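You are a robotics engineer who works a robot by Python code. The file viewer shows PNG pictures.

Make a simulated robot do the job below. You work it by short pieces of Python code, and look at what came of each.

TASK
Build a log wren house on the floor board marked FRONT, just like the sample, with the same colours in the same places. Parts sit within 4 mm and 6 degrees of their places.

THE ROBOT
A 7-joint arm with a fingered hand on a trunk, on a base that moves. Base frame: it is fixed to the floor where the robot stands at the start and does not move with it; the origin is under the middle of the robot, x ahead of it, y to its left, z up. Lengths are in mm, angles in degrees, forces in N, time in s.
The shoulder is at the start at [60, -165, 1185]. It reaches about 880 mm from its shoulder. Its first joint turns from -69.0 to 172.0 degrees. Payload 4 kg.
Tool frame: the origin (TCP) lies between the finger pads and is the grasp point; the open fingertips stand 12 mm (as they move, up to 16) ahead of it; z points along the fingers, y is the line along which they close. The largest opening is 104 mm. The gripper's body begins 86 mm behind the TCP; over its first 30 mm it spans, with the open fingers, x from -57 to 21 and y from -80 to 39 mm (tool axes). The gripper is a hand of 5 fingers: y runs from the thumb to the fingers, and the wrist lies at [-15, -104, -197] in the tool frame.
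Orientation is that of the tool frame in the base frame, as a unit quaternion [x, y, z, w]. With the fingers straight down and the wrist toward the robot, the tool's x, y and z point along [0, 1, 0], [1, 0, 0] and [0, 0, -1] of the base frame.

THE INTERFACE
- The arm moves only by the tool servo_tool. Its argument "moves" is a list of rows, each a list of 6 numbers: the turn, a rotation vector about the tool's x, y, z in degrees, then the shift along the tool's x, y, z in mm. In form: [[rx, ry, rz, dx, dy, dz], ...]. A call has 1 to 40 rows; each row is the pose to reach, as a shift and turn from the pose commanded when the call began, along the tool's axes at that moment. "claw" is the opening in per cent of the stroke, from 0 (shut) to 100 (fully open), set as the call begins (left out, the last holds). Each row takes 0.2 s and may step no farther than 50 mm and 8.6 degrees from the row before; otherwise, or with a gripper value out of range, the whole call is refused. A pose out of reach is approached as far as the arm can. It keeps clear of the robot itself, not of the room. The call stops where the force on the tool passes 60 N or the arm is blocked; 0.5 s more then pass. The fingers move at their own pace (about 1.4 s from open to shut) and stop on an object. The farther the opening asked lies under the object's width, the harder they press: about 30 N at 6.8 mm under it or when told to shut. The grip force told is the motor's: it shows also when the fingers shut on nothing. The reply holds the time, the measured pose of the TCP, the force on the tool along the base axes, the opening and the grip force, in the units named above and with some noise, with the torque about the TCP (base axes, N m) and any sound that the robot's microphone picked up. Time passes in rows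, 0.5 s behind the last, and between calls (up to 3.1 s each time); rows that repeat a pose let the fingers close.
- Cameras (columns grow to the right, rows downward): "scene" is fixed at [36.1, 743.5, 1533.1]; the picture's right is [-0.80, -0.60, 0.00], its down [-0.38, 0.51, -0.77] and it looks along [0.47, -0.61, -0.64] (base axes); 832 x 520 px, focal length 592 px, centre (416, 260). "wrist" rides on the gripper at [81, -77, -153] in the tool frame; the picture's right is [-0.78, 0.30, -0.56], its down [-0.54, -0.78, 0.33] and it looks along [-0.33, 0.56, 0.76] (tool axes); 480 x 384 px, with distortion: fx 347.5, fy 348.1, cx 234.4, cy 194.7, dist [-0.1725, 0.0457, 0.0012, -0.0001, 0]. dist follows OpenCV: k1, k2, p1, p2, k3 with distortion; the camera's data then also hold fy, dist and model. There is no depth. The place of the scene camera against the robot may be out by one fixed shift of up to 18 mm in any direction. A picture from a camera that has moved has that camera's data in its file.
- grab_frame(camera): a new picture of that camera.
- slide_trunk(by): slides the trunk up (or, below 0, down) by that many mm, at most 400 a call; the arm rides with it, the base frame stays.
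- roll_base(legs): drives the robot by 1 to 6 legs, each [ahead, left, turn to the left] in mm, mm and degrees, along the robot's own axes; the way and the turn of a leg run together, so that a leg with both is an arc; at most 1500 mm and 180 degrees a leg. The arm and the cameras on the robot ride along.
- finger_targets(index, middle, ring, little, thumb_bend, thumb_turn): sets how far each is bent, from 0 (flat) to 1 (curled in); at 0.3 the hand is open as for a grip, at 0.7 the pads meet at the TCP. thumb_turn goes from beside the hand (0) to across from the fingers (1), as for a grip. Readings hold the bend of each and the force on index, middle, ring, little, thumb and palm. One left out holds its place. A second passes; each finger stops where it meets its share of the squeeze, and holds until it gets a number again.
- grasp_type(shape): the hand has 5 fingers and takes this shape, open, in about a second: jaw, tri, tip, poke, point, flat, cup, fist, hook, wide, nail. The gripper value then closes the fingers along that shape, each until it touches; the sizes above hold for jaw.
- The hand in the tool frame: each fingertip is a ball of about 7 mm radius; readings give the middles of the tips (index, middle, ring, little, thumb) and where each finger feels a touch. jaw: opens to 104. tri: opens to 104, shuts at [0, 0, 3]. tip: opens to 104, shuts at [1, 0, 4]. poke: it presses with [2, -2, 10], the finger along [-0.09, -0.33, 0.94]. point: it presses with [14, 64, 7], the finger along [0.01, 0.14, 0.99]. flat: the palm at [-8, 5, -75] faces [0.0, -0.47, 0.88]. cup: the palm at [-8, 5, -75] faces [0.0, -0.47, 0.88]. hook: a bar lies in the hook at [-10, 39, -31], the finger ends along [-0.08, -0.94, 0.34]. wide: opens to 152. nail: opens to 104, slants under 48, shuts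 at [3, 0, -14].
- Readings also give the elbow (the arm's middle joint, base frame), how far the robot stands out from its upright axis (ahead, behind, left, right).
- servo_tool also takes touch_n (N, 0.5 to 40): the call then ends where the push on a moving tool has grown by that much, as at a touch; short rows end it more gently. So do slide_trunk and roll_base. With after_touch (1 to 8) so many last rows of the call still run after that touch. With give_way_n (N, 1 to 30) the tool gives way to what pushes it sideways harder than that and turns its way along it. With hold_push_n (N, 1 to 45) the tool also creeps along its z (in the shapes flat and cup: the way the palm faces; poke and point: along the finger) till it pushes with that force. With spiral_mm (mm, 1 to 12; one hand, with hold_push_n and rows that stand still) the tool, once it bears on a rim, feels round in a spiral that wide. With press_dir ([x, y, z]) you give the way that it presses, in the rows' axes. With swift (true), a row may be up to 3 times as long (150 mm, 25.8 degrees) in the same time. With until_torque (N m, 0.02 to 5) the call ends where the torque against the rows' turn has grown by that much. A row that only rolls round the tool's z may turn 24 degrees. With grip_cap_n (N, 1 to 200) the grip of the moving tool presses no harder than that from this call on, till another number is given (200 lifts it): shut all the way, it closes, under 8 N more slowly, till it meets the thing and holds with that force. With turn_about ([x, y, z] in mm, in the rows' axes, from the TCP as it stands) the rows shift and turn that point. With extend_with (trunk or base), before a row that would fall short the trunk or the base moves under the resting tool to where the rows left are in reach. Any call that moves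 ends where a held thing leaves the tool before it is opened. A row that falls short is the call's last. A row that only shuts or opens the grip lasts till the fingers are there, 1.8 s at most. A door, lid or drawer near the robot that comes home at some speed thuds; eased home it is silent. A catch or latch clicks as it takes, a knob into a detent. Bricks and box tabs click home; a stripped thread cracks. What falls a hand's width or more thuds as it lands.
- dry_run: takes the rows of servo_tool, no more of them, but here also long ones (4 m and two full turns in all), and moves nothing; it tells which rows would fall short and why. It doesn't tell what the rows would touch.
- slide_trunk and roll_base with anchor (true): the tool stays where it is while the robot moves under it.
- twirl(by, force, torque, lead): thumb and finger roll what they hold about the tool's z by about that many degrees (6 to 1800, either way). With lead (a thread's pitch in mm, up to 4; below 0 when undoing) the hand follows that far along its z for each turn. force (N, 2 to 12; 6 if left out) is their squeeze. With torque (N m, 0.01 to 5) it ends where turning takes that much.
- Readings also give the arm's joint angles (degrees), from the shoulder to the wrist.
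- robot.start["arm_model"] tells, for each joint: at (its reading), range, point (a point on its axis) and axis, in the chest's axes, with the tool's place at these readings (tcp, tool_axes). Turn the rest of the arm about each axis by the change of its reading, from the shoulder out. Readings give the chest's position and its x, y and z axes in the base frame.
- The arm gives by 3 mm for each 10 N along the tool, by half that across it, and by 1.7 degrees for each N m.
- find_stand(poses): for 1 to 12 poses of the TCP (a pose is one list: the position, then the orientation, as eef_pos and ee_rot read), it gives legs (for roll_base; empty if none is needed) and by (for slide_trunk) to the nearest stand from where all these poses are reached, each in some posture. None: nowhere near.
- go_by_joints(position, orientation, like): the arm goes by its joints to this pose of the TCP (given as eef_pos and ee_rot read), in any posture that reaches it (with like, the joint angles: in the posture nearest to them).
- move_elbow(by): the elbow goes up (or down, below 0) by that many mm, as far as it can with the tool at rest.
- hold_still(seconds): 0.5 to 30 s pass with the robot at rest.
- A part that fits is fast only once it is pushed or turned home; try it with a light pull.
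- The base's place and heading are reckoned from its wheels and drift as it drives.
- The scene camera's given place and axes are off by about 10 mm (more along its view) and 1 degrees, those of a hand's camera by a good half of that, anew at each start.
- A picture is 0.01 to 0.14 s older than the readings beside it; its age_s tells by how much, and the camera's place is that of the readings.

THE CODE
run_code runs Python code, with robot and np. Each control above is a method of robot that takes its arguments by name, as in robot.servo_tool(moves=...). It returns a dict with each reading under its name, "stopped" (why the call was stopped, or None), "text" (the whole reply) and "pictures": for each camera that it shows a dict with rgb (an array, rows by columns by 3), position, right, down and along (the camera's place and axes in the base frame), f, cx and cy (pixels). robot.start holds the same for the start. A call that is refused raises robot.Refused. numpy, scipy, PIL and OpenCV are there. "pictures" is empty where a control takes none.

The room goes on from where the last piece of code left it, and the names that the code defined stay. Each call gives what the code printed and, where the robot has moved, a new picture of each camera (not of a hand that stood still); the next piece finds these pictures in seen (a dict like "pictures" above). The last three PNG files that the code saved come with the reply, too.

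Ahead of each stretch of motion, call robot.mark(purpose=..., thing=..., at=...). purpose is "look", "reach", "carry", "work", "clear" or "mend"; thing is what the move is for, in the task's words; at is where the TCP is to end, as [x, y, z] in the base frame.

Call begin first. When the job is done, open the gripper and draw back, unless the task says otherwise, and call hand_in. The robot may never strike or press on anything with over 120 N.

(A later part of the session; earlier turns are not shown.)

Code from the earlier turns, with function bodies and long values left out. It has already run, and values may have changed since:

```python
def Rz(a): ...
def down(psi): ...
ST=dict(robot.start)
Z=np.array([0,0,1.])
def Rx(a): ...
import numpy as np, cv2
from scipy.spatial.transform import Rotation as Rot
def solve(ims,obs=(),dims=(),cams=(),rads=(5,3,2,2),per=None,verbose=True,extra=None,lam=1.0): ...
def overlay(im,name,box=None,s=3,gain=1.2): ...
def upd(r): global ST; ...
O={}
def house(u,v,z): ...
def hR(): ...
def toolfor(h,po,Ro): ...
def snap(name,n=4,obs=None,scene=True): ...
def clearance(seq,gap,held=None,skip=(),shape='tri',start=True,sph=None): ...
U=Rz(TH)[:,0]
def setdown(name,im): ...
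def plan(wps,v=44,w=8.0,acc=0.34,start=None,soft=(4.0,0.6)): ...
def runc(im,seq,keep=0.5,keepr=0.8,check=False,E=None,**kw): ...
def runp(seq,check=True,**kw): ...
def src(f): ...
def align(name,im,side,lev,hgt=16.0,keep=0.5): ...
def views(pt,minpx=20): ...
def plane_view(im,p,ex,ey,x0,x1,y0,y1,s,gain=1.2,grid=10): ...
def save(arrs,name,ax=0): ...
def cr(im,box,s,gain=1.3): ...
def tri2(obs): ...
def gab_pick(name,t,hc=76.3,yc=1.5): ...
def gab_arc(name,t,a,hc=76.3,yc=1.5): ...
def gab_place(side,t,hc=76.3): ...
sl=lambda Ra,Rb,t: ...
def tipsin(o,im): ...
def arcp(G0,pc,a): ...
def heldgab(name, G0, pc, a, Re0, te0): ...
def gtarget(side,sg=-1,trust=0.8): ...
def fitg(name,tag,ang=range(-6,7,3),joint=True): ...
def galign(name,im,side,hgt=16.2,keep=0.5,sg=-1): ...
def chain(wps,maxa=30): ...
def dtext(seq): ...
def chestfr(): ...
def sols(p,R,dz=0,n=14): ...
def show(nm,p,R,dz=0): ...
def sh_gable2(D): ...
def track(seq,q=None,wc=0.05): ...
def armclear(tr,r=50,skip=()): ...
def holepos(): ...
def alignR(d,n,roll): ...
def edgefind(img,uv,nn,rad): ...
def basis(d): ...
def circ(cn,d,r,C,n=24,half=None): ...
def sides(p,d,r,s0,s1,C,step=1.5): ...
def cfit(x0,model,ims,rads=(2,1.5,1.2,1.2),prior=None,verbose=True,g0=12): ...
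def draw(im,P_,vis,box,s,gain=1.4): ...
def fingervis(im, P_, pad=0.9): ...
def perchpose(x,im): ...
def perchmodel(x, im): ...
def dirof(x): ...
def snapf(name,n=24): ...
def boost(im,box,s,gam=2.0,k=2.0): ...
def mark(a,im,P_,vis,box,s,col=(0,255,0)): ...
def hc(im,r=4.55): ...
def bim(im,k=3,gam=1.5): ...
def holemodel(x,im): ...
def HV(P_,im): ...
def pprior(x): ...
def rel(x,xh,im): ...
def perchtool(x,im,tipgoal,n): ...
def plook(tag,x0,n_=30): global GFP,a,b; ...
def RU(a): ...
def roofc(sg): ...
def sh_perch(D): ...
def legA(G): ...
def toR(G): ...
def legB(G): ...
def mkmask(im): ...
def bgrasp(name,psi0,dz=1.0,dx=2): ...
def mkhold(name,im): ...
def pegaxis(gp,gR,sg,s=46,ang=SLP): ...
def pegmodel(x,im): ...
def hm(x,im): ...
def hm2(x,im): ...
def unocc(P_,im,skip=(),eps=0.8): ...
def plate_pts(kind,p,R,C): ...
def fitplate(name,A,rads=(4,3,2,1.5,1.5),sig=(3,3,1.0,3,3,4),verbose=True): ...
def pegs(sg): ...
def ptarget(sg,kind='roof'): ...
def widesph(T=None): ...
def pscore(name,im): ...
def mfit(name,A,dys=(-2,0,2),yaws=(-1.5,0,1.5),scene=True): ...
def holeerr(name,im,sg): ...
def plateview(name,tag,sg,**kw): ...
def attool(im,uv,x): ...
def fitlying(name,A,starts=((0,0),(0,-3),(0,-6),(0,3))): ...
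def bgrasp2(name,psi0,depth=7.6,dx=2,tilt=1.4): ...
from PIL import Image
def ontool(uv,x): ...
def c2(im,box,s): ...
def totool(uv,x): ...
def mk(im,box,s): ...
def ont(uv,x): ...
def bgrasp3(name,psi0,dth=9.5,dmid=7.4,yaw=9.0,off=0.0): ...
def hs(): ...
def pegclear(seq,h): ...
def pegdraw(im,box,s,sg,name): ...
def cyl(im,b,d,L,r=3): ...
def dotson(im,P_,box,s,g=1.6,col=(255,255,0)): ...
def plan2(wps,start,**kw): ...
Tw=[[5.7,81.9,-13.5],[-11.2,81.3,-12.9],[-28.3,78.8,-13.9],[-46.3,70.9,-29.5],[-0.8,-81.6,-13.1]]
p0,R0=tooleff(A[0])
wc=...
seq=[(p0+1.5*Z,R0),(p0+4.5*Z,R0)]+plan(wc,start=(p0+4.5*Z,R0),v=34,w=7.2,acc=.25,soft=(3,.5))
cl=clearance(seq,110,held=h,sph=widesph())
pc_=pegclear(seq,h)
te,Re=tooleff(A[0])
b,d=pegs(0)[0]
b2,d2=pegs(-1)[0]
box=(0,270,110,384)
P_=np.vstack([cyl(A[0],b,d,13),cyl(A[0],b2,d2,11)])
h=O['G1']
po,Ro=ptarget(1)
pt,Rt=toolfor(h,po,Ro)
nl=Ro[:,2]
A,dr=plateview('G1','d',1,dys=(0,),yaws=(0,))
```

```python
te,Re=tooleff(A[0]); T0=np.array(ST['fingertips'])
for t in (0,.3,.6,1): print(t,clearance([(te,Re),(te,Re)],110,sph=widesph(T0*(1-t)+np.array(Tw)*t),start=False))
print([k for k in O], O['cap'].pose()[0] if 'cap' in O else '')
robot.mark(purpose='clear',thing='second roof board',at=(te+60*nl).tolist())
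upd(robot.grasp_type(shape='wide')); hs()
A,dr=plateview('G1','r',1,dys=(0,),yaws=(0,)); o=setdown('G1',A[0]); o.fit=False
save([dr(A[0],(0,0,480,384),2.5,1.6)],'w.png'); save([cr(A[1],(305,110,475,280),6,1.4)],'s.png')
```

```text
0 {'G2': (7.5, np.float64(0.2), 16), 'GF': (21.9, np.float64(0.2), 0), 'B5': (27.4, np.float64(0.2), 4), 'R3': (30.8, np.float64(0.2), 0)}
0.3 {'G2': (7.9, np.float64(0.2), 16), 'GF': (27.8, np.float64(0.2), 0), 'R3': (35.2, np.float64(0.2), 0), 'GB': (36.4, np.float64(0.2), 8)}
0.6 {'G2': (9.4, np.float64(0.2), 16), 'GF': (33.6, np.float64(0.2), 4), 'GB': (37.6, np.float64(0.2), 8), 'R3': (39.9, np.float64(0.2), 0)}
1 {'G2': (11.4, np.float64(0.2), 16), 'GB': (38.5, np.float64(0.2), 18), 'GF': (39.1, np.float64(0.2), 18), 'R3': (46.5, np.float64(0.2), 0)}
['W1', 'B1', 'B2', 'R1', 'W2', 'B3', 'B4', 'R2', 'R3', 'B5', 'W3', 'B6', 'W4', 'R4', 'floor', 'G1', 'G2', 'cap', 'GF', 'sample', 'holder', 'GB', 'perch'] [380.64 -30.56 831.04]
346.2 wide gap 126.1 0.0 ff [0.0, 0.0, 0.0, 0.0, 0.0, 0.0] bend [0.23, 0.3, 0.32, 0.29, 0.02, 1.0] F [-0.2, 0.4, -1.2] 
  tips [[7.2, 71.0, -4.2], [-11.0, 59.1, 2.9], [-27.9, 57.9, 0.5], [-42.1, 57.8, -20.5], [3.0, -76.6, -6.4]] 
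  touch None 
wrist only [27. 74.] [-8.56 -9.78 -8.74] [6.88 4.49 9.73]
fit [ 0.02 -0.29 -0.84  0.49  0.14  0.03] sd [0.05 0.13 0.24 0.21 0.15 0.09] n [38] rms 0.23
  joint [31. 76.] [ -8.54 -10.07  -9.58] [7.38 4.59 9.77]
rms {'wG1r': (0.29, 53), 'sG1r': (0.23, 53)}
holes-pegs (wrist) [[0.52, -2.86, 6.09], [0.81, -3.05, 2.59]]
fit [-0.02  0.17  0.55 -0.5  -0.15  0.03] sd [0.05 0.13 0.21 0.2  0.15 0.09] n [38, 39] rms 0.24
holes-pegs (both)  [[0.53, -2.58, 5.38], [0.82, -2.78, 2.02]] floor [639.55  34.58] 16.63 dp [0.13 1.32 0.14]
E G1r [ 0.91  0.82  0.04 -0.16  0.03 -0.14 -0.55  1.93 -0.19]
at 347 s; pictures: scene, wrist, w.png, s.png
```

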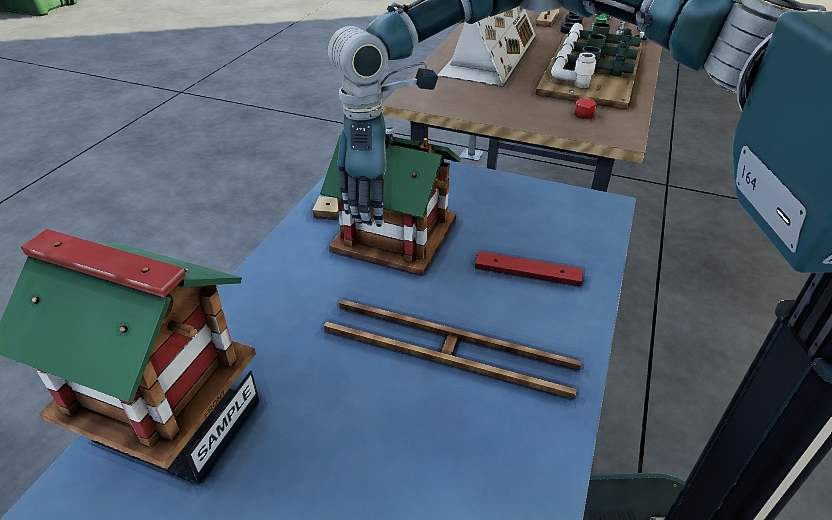

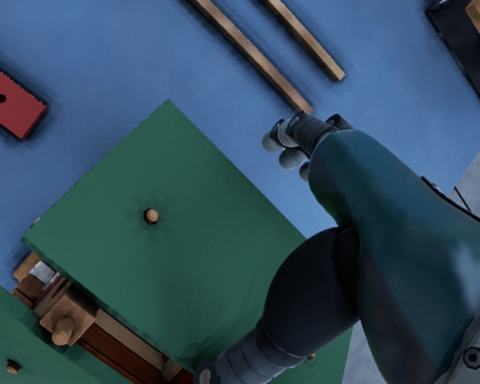

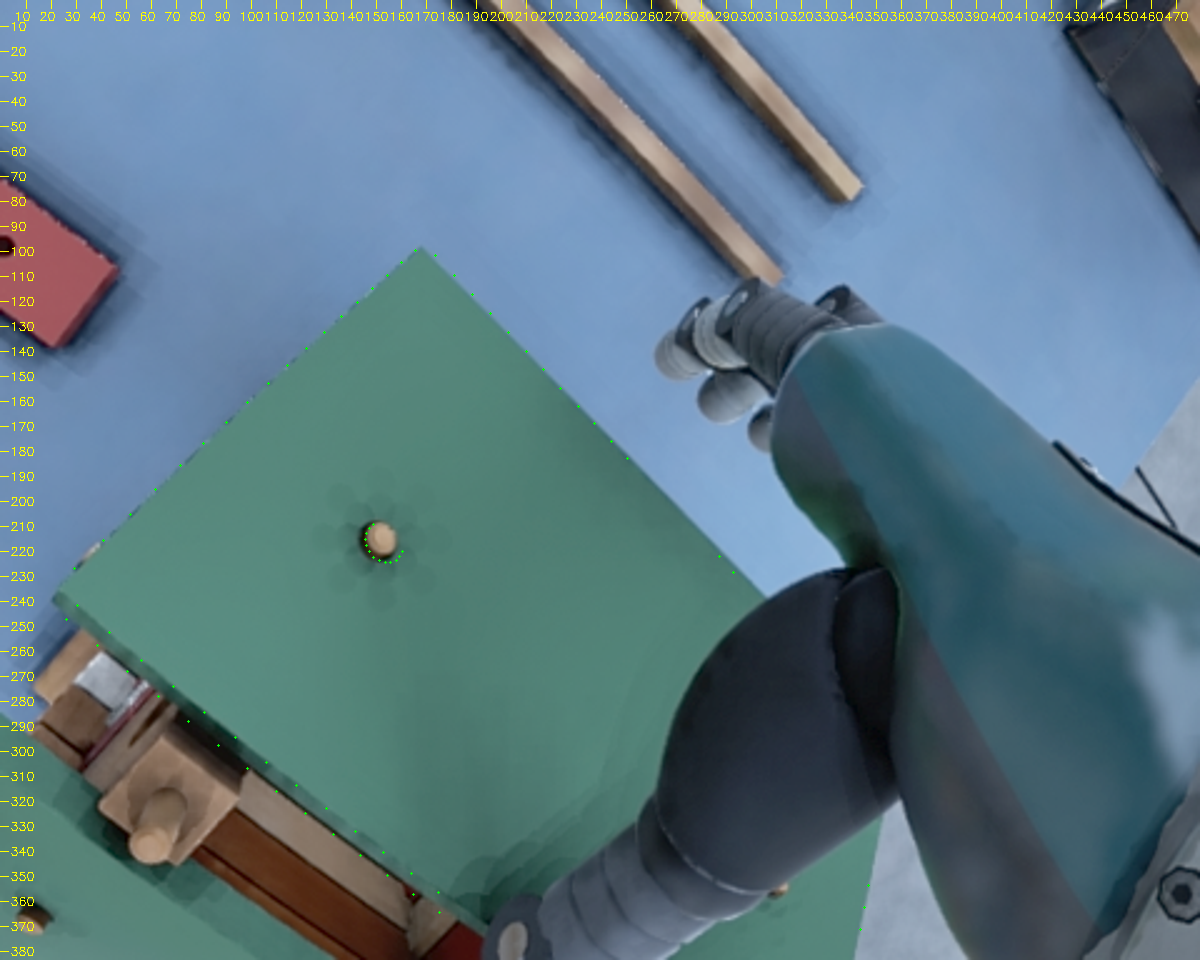

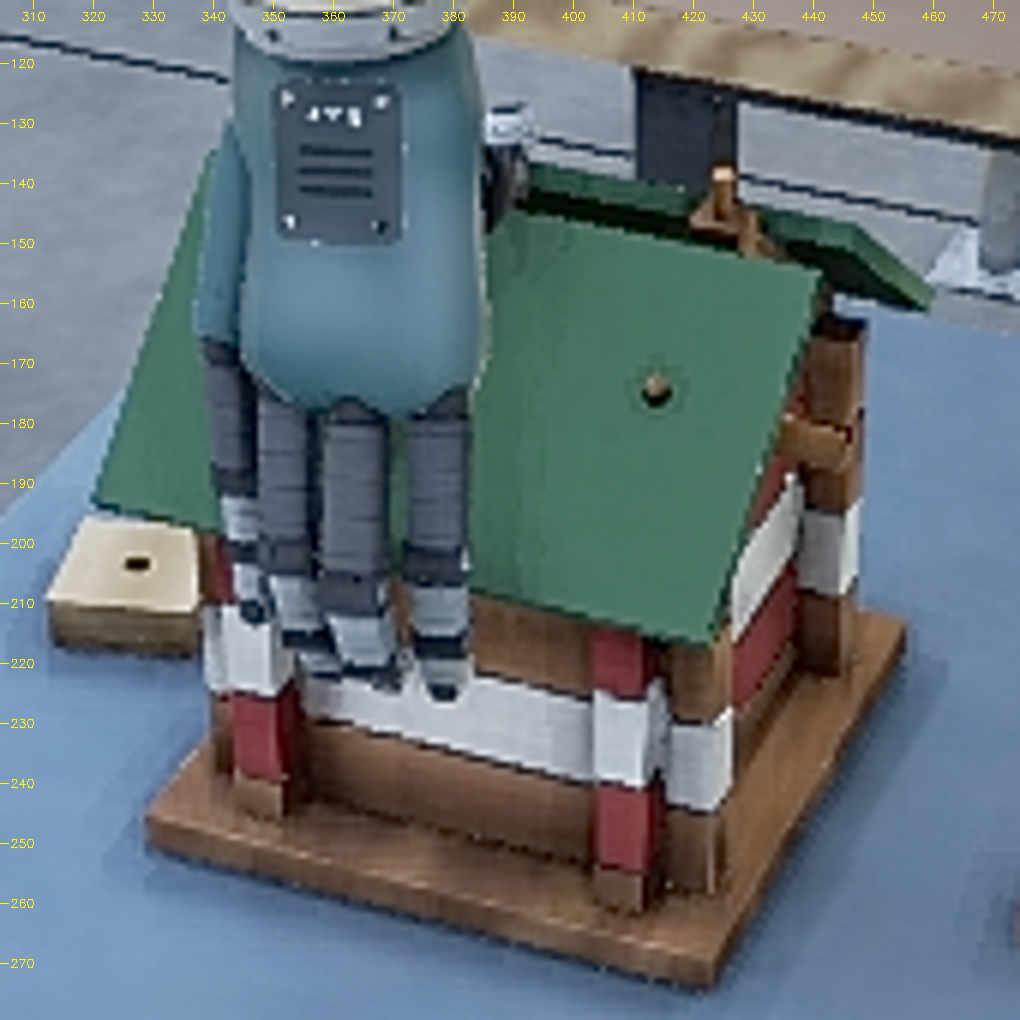

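```python
def placeat(name,po,Ro):
    fp,fR=O['floor'].pose(); o=O[name]; o.p=fR.T@(po-fp); o.R=fR.T@Ro
placeat('G1',*ptarget(1)); print(O['G1'].pose()[0]-ptarget(1)[0])
p0,R0=tooleff(A[0]); pc_,Rc_=O['cap'].pose(); Rg=down(O['cap'].yaw()+90 if O['cap'].yaw()>-60 else O['cap'].yaw()+270); pg=pc_+[0,0,1.5]; print(O['cap'].yaw(),hR().T@(pg-house(0,0,0)))
wps=[(p0+30*nl,R0),(p0+60*nl-10*U,R0),(house(-130,100,215),sl(R0,Rg,.4)),(house(-250,40,150),sl(R0,Rg,.9)),(pg+[0,0,70],Rg),(pg+[0,0,32],Rg)]
seq=plan(wps,start=(p0,R0),v=44,w=8,soft=(5,.7)); print(len(seq),dtext(seq))
cl=clearance(seq,110,sph=widesph(Tw)); print(cl); tr=track(seq); print(armclear(tr,48),np.round(tr[-1][0]))
print(clearance(seq[3:],110,sph=widesph(Tw),start=False))
```

```text
[ 0. -0. -0.]
22.825605114220398 [-266.72   11.7    -0.08]
13 every row is in reach
{'G1': (10.6, np.float64(0.2), 16), 'G2': (15.7, np.float64(0.2), 16), 'GF': (38.2, np.float64(0.2), 18), 'GB': (38.9, np.float64(0.8), 18)}
(97.9, 'GF', 7) [  67.   95. -111.  124.  110.  -31.  -72.]
{'GF': (47.2, np.float64(0.2), 16), 'table': (48.9, np.float64(9.0), 4), 'G1': (49.0, np.float64(0.8), 16), 'G2': (58.7, np.float64(1.2), 16)}
at 347 s; pictures: scene, wrist
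```

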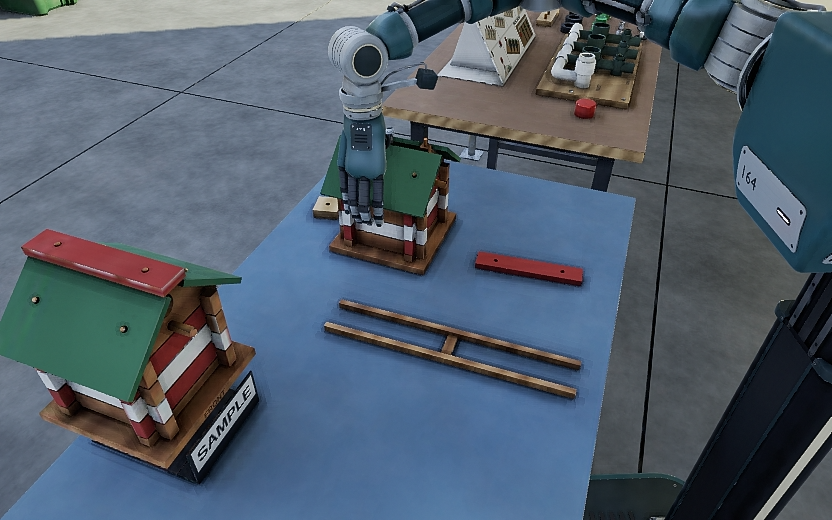

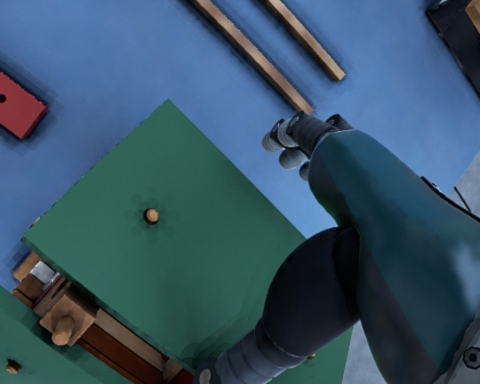

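```python
robot.mark(purpose='reach',thing='ridge cap',at=pg.tolist())
runp(seq); upd(robot.grasp_type(shape='tri')); hs()
A=snap('Ca',n=6); solve(A,[],rads=(3,2),per=(0.8,0.002),verbose=False); solve(A,[O['cap']],rads=(3,2,1.5),per=(0.8,0.002)); print(O['cap'].pose()[0],O['cap'].yaw(),np.round(A[0]['dp'],2))
overlay(A[0],'w.png',s=2.5); overlay(A[1],'s.png',(300,100,620,340),4)
```

```text
ran 13 rows; exec err uvz [ 1.5 -0.5 -1.1] [-0.22 -0.27  0.09] F [-0.4, 0.4, -1.0] q [  84.   95. -128.  123.  106.  -31.  -70.] 
350.5 tri gap 104.0 0.1 ff [0.0, 0.0, 0.0, 0.1, 0.0, 0.0] bend [0.28, 0.28, 0.92, 0.92, 0.29, 0.96] F [0.6, -0.6, 0.0] 
  tips [[9.2, 61.0, 1.2], [-9.8, 62.7, 2.7], [-24.7, -7.3, -50.0], [-37.1, -7.1, -55.3], [2.3, -60.8, 1.1]] 
  touch None 
rms {'wCa': (0.11, 70), 'sCa': (0.24, 49)}
[380.7  -30.2  831.04] 22.717523261842672 [-0.34  0.27 -0.05 -0.   -0.    0.  ]
at 351 s; pictures: scene, wrist, w.png, s.png
```

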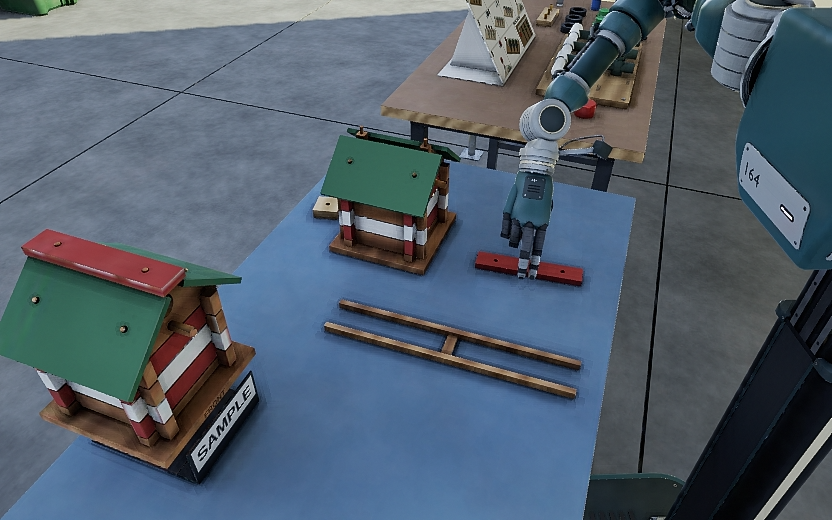

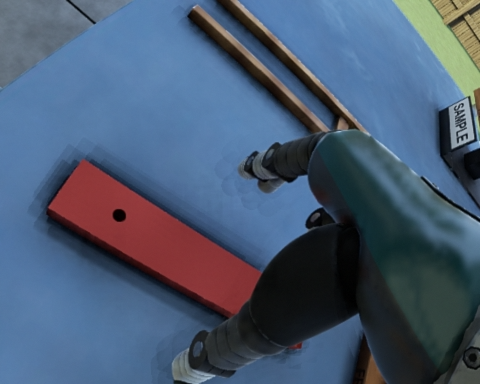

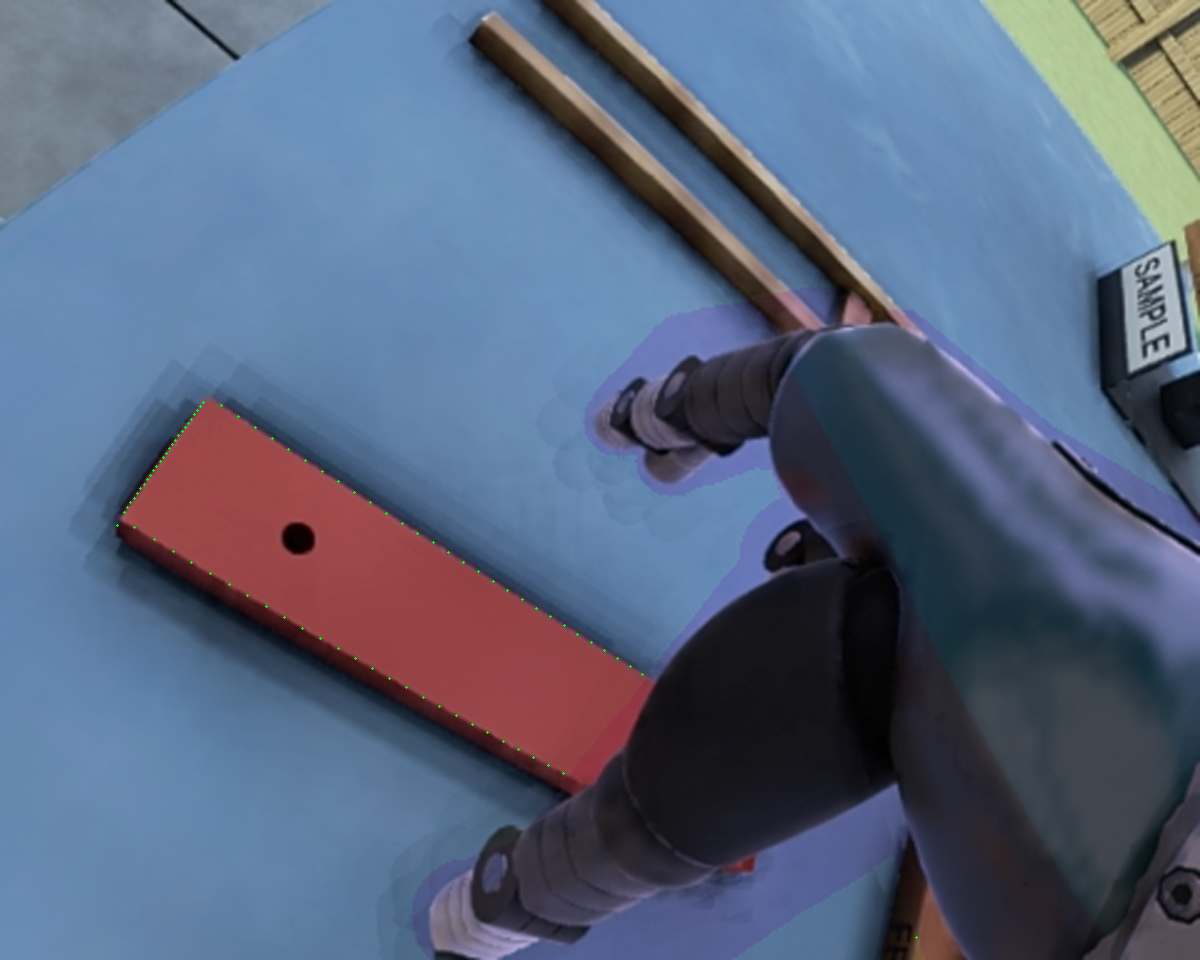

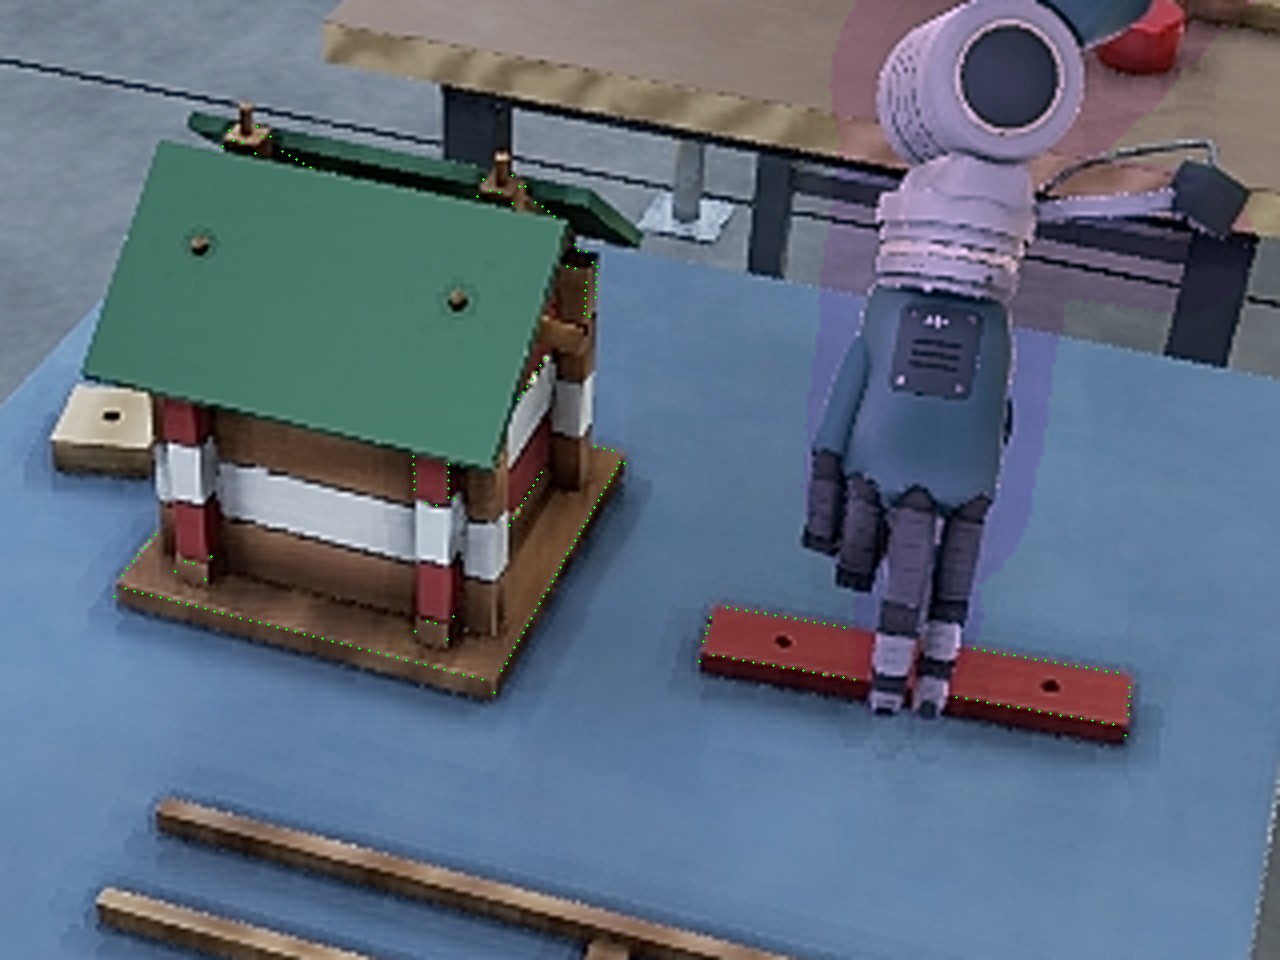

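```python
pc_,Rc_=O['cap'].pose(); Rg=down(O['cap'].yaw()+90)@Rx(-0.7); pg=pc_+[0,0,2.0]; st=tooleff(A[0])
seq=plan([(pg+[0,0,20],Rg),(pg+[0,0,10],Rg),(pg,Rg)],v=10,w=4,start=st,acc=.6,soft=(2.2,.6)); print(len(seq))
runc(A[0],seq,keep=.6,check=True,claw=46,grip_cap_n=7); hs()
A=snap('Cg',n=6); solve(A,[],rads=(3,2),per=(0.8,0.002),verbose=False)
keep_=O['cap']; h=mkhold('cap',A[0]); print(h.p.round(2),tooleff(A[0])[0]); dr=mfit('cap',A,scene=False,dys=(0,),yaws=(0,))
print('tips',((np.array(ST['fingertips'])-h.p)@h.R).round(1).tolist())
save([dr(A[0],(0,0,480,384),2.5)],'w.png')
```

```text
5
E wCa [ 1.45 -0.13 -0.57 -0.29  0.02 -0.11  1.58  0.31 -0.26]
  ran 5 F [0.5, -0.7, -0.5] M [0.02, 0.04, 0.02] 
352.0 tri gap 46.0 0.0 ff [0.0, 0.1, 0.0, 0.0, 0.0, 0.1] bend [0.52, 0.52, 0.95, 0.96, 0.52, 1.0] F [0.5, -0.7, -0.5] 
  tips [[9.2, 29.8, 4.4], [-8.8, 29.8, 3.5], [-25.9, -6.8, -56.3], [-35.6, -7.1, -62.0], [0.1, -30.2, 2.4]] 
  touch None 
[-0.21 -0.95  1.96] [380.14 -29.42 833.01]
wrist only [59. 71.] [-0.18 -1.18  1.48] [ 0.81  0.32 -0.14]
fit [ 0.    0.   -0.   -0.07 -0.01 -0.01] sd [0.05 0.12 0.2  0.41 0.15 0.09] n [65] rms 0.1
  joint [59. 71.] [-0.18 -1.17  1.47] [ 0.74  0.31 -0.15]
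tips [[-9.3, 31.0, -2.6], [8.7, 31.0, -1.6], [25.4, -6.4, 57.8], [35.1, -6.8, 63.6], [-0.3, -29.0, -1.3]]
at 352 s; pictures: scene, wrist, w.png
```

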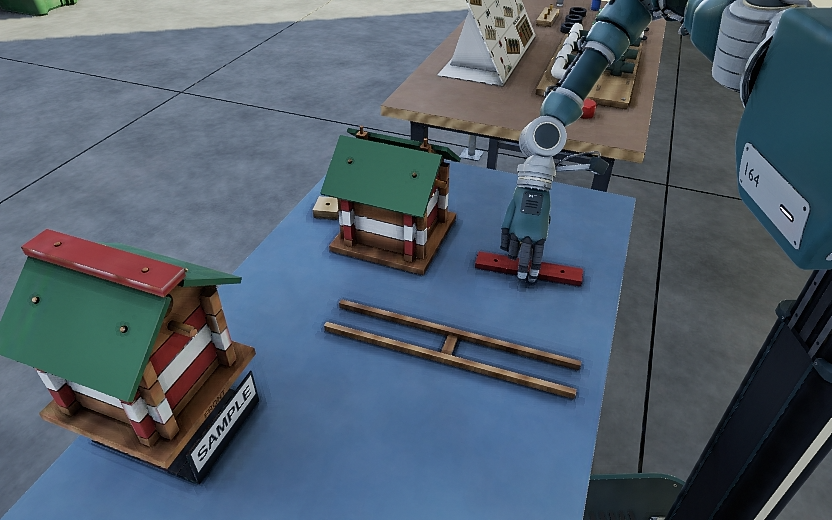

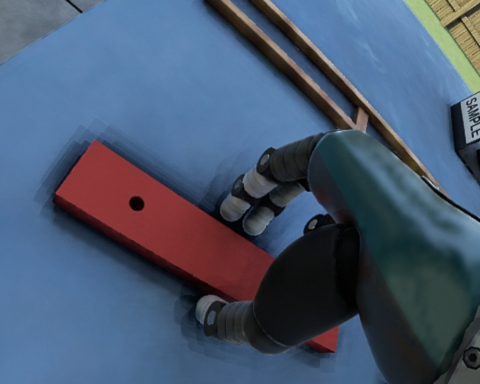

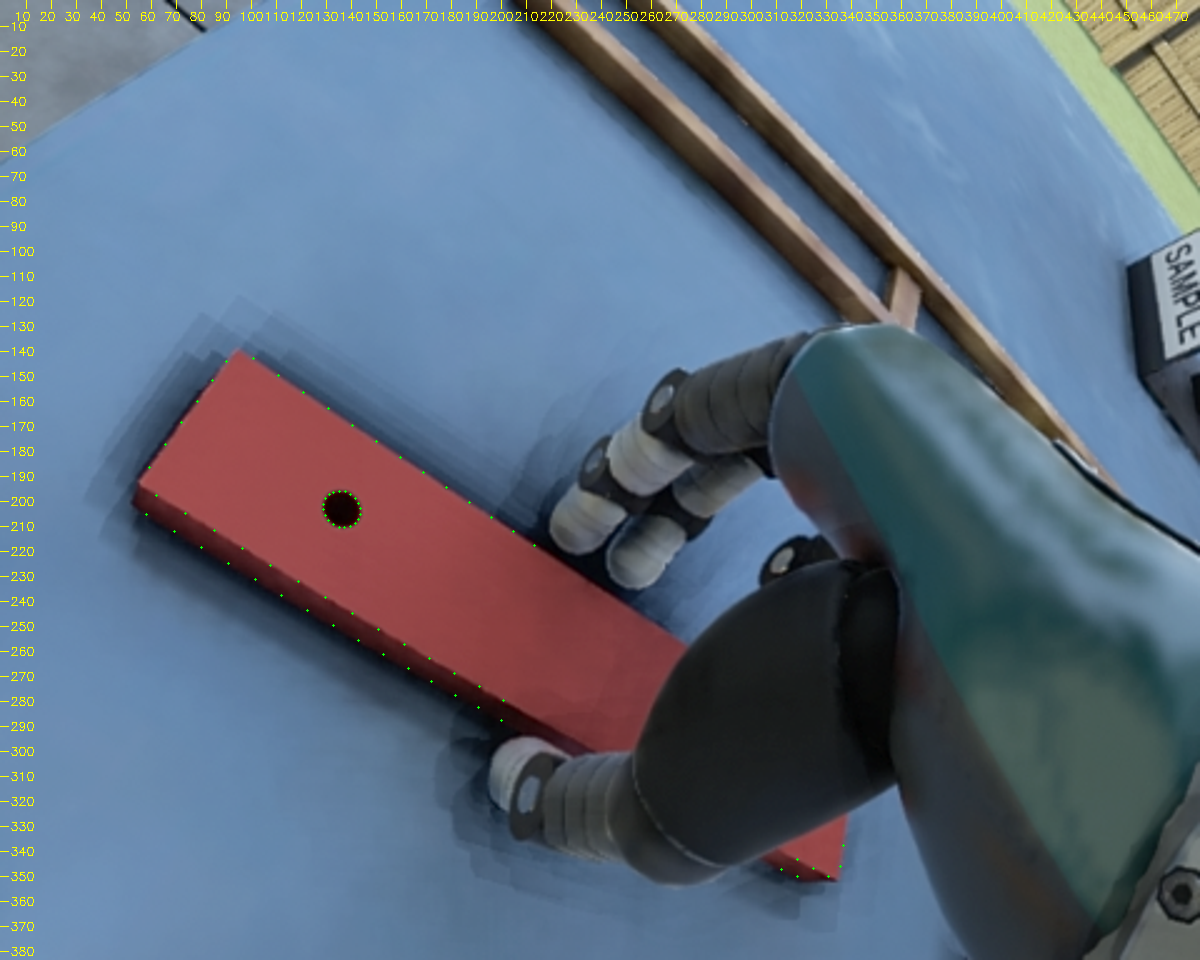

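```python
upd(robot.servo_tool(moves=[[0,0,0,0,-0.5,0.6]],claw=0,grip_cap_n=7)); hs()
A=snap('Cc',n=4); solve(A,[],rads=(3,2),per=(0.8,0.002),verbose=False); dr=mfit('cap',A,scene=False,dys=(-1,1),yaws=(0,)); h=O['cap']
print('tips',((np.array(ST['fingertips'])-h.p)@h.R).round(1).tolist())
save([dr(A[0],(0,0,480,384),2.5)],'w.png')
```

```text
353.5 tri gap 31.6 7.1 ff [3.4, 3.4, 0.1, 0.0, 6.7, 0.0] bend [0.58, 0.58, 0.99, 1.0, 0.58, 1.0] F [1.1, 1.0, 0.3] 
  tips [[8.2, 22.7, 4.2], [-7.5, 22.5, 4.1], [-25.4, -7.0, -60.9], [-36.3, -6.5, -65.7], [0.3, -23.3, 2.8]] 
  touch [[8.3, 17.0, 4.2], [-7.6, 17.9, 4.5], None, None, [0.2, -19.6, 3.5]] 
wrist only [63. 72.] [-0.03 -1.04  0.45] [0.59 0.25 0.  ]
fit [ 0.01  0.01  0.02 -0.01 -0.03  0.02] sd [0.05 0.11 0.2  0.39 0.14 0.09] n [71] rms 0.1
  joint [62. 72.] [-0.02 -1.03  0.47] [0.58 0.23 0.02]
tips [[-8.2, 23.8, -3.5], [7.5, 23.6, -3.4], [25.1, -6.6, 61.4], [36.0, -6.1, 66.3], [-0.3, -22.2, -2.6]]
at 354 s; pictures: scene, wrist, w.png
```

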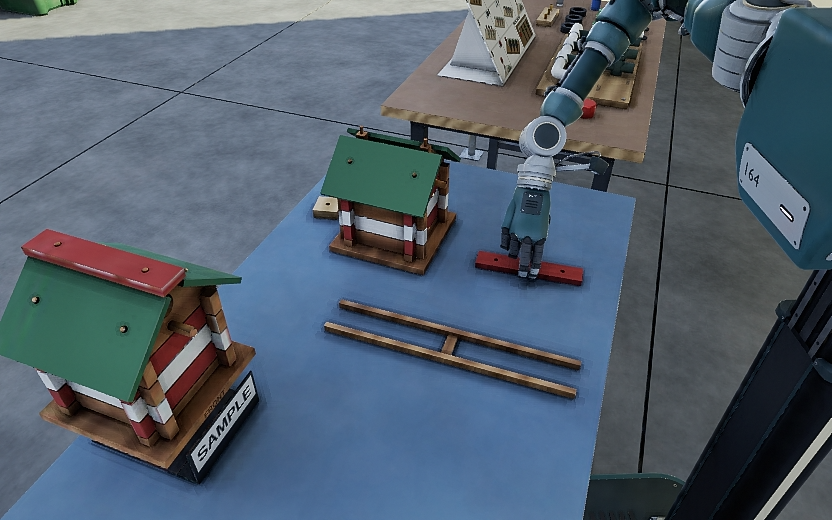

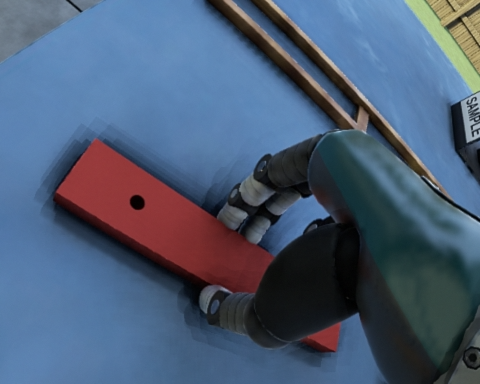

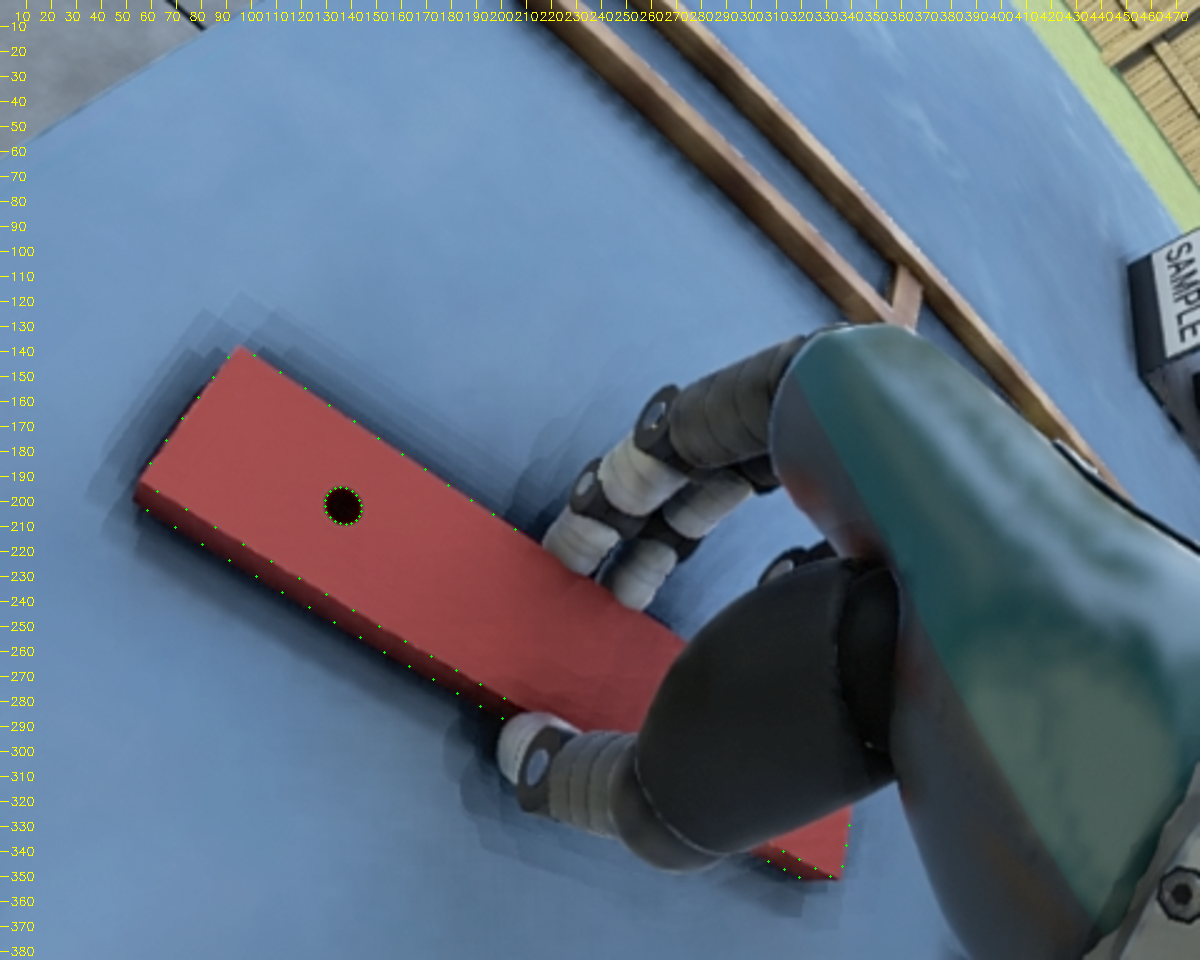

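```python
h=O['cap']; po,Ro=ptarget(0,'cap'); p0,R0=tooleff(A[0])
cands=[toolfor(h,po,Ro@Rz(a)) for a in (0,180)]; k=int(np.argmin([Rot.from_matrix(R@R0.T).magnitude() for p,R in cands])); CAPF=Rz((0,180)[k]); pt,Rt=cands[k]; print(k,hR().T@(pt-house(0,0,0)))
wc=[(p0+25*Z,R0),(house(-250,10,110),R0),(house(-205,5,250),sl(R0,Rt,.5)),(house(-70,0,272),Rt),(pt+52*Z,Rt),(pt+30*Z,Rt),(pt+17*Z,Rt)]
seq=[(p0+1.5*Z,R0),(p0+5*Z,R0)]+plan(wc,start=(p0+5*Z,R0),v=36,w=7,acc=.3,soft=(3,.5)); print(len(seq),dtext(seq))
cl=clearance(seq,32,held=h); print(cl); pc_=pegclear(seq,h); print(pc_); tr=track(seq); print(armclear(tr,48),np.round([x[0] for x in tr[::4]]))
print(clearance([(pt,Rt),(pt,Rt)],46,start=False))
```

```text
0 [  0.71   0.96 204.93]
20 every row is in reach
{'table': (2.0, np.float64(0.2), 10), 'GB': (14.7, np.float64(20.0), 95), 'GF': (14.8, np.float64(20.0), 46), 'G1': (19.5, np.float64(20.0), 96)}
[198. 195. 185. 166. 140. 114.  92.  79.  62.  44.  36.  43.  48.  49.  45.  37.  23.  14.   8.   4.]
(96.2, 'GF', 7) [[  78.   92. -126.  119.  114.  -26.  -78.]
 [  72.  100. -108.  126.  111.  -38.  -70.]
 [  80.  104.  -87.  127.  120.  -60.  -59.]
 [  84.   89.  -78.  104.  122.  -74.  -56.]
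 [  81.   74.  -76.   79.  120.  -77.  -65.]]
{'G2': (10.5, np.float64(0.2), 10), 'G1': (11.6, np.float64(0.2), 0), 'GF': (34.3, np.float64(0.2), 2), 'GB': (34.8, np.float64(0.2), 7)}
at 354 s; pictures: scene, wrist
```

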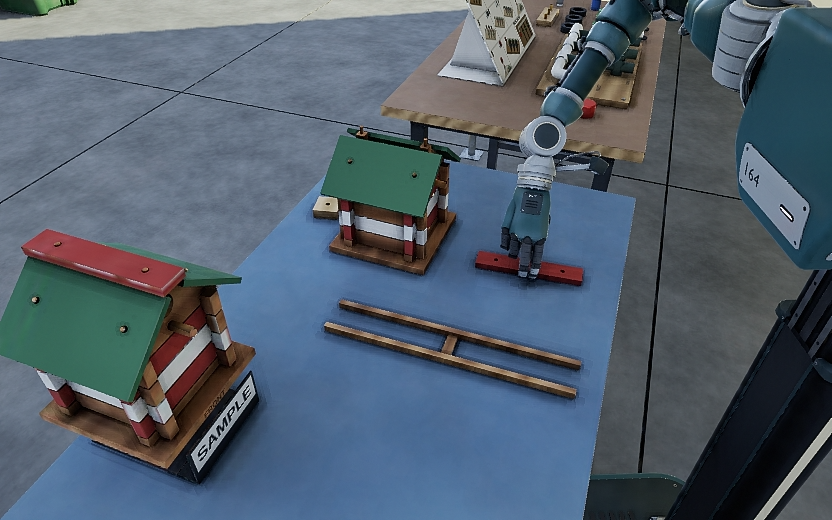

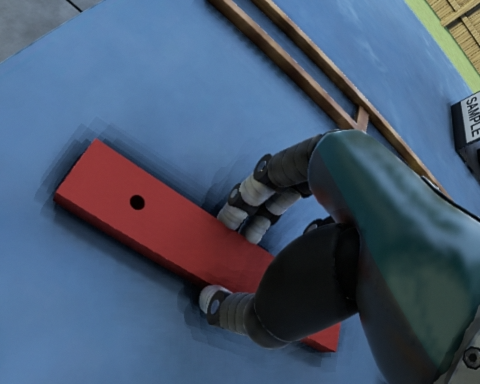

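```python
wc=[(p0+25*Z,R0),(house(-255,10,115),R0),(house(-212,5,255),sl(R0,Rt,.5)),(house(-70,0,274),Rt),(pt+54*Z,Rt),(pt+32*Z,Rt),(pt+19*Z,Rt)]
seq=[(p0+1.5*Z,R0),(p0+5*Z,R0)]+plan(wc,start=(p0+5*Z,R0),v=36,w=7,acc=.3,soft=(3,.5))
robot.mark(purpose='carry',thing='ridge cap',at=pt.tolist())
runp(seq); hs()
A,dr=plateview('cap','p',0,dys=(-1,1),yaws=(0,))
P_=np.vstack([cyl(A[0],b,d,13) for b,d in pegs(0)]+[cyl(A[0],b,d,11) for b,d in pegs(-1)+pegs(1)])
save([dr(A[0],(0,0,480,384),2),dotson(A[0],P_,(0,0,480,384),2)],'w.png',ax=1); save([cr(A[1],(330,95,470,190),10,1.6)],'s.png')
```

```text
ran 20 rows; exec err uvz [-1.6  0.7  0.2] [-0.07  0.04  0.08] F [0.7, -0.1, -0.7] q [ 86.  75. -86.  81. 123. -72. -68.] 
357.9 tri gap 30.5 7.2 ff [3.7, 3.1, 0.0, 0.0, 6.8, 0.1] bend [0.58, 0.58, 1.0, 1.0, 0.58, 1.0] F [0.7, -0.1, -0.7] 
  tips [[9.0, 21.6, 4.2], [-9.0, 22.3, 3.6], [-25.5, -4.5, -64.8], [-36.7, -5.4, -71.0], [0.5, -25.7, 2.7]] 
  touch [[8.9, 17.0, 4.8], [-8.3, 17.2, 4.2], None, None, [0.1, -19.0, 3.3]] 
wrist only [55. 73.] [-0.16 -1.31  0.4 ] [ 2.31  0.78 -0.32]
fit [-0.15  0.2   0.51 -0.51 -0.29  0.17] sd [0.06 0.11 0.22 0.44 0.15 0.09] n [65] rms 0.15
  joint [60. 72.] [-0.31 -1.1   0.91] [ 1.8   0.49 -0.15]
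rms {'wcapp': (0.11, 8), 'scapp': (0.25, 29)}
holes-pegs (wrist) [[-1.27, -0.08, 19.09], [-1.03, 0.65, 18.4]]
fit [ 0.04 -0.05 -0.15  0.31 -0.04  0.03] sd [0.05 0.07 0.12 0.36 0.09 0.06] n [65, 99] rms 0.16
holes-pegs (both)  [[-1.3, -0.16, 19.2], [-1.06, 0.52, 18.59]] floor [639.29  34.43] 16.5 dp [-0.11  0.05 -0.05]
E capp [-0.1   0.26 -1.12 -0.08  0.29 -0.1  -0.01  0.37 -1.06]
at 358 s; pictures: scene, wrist, w.png, s.png
```

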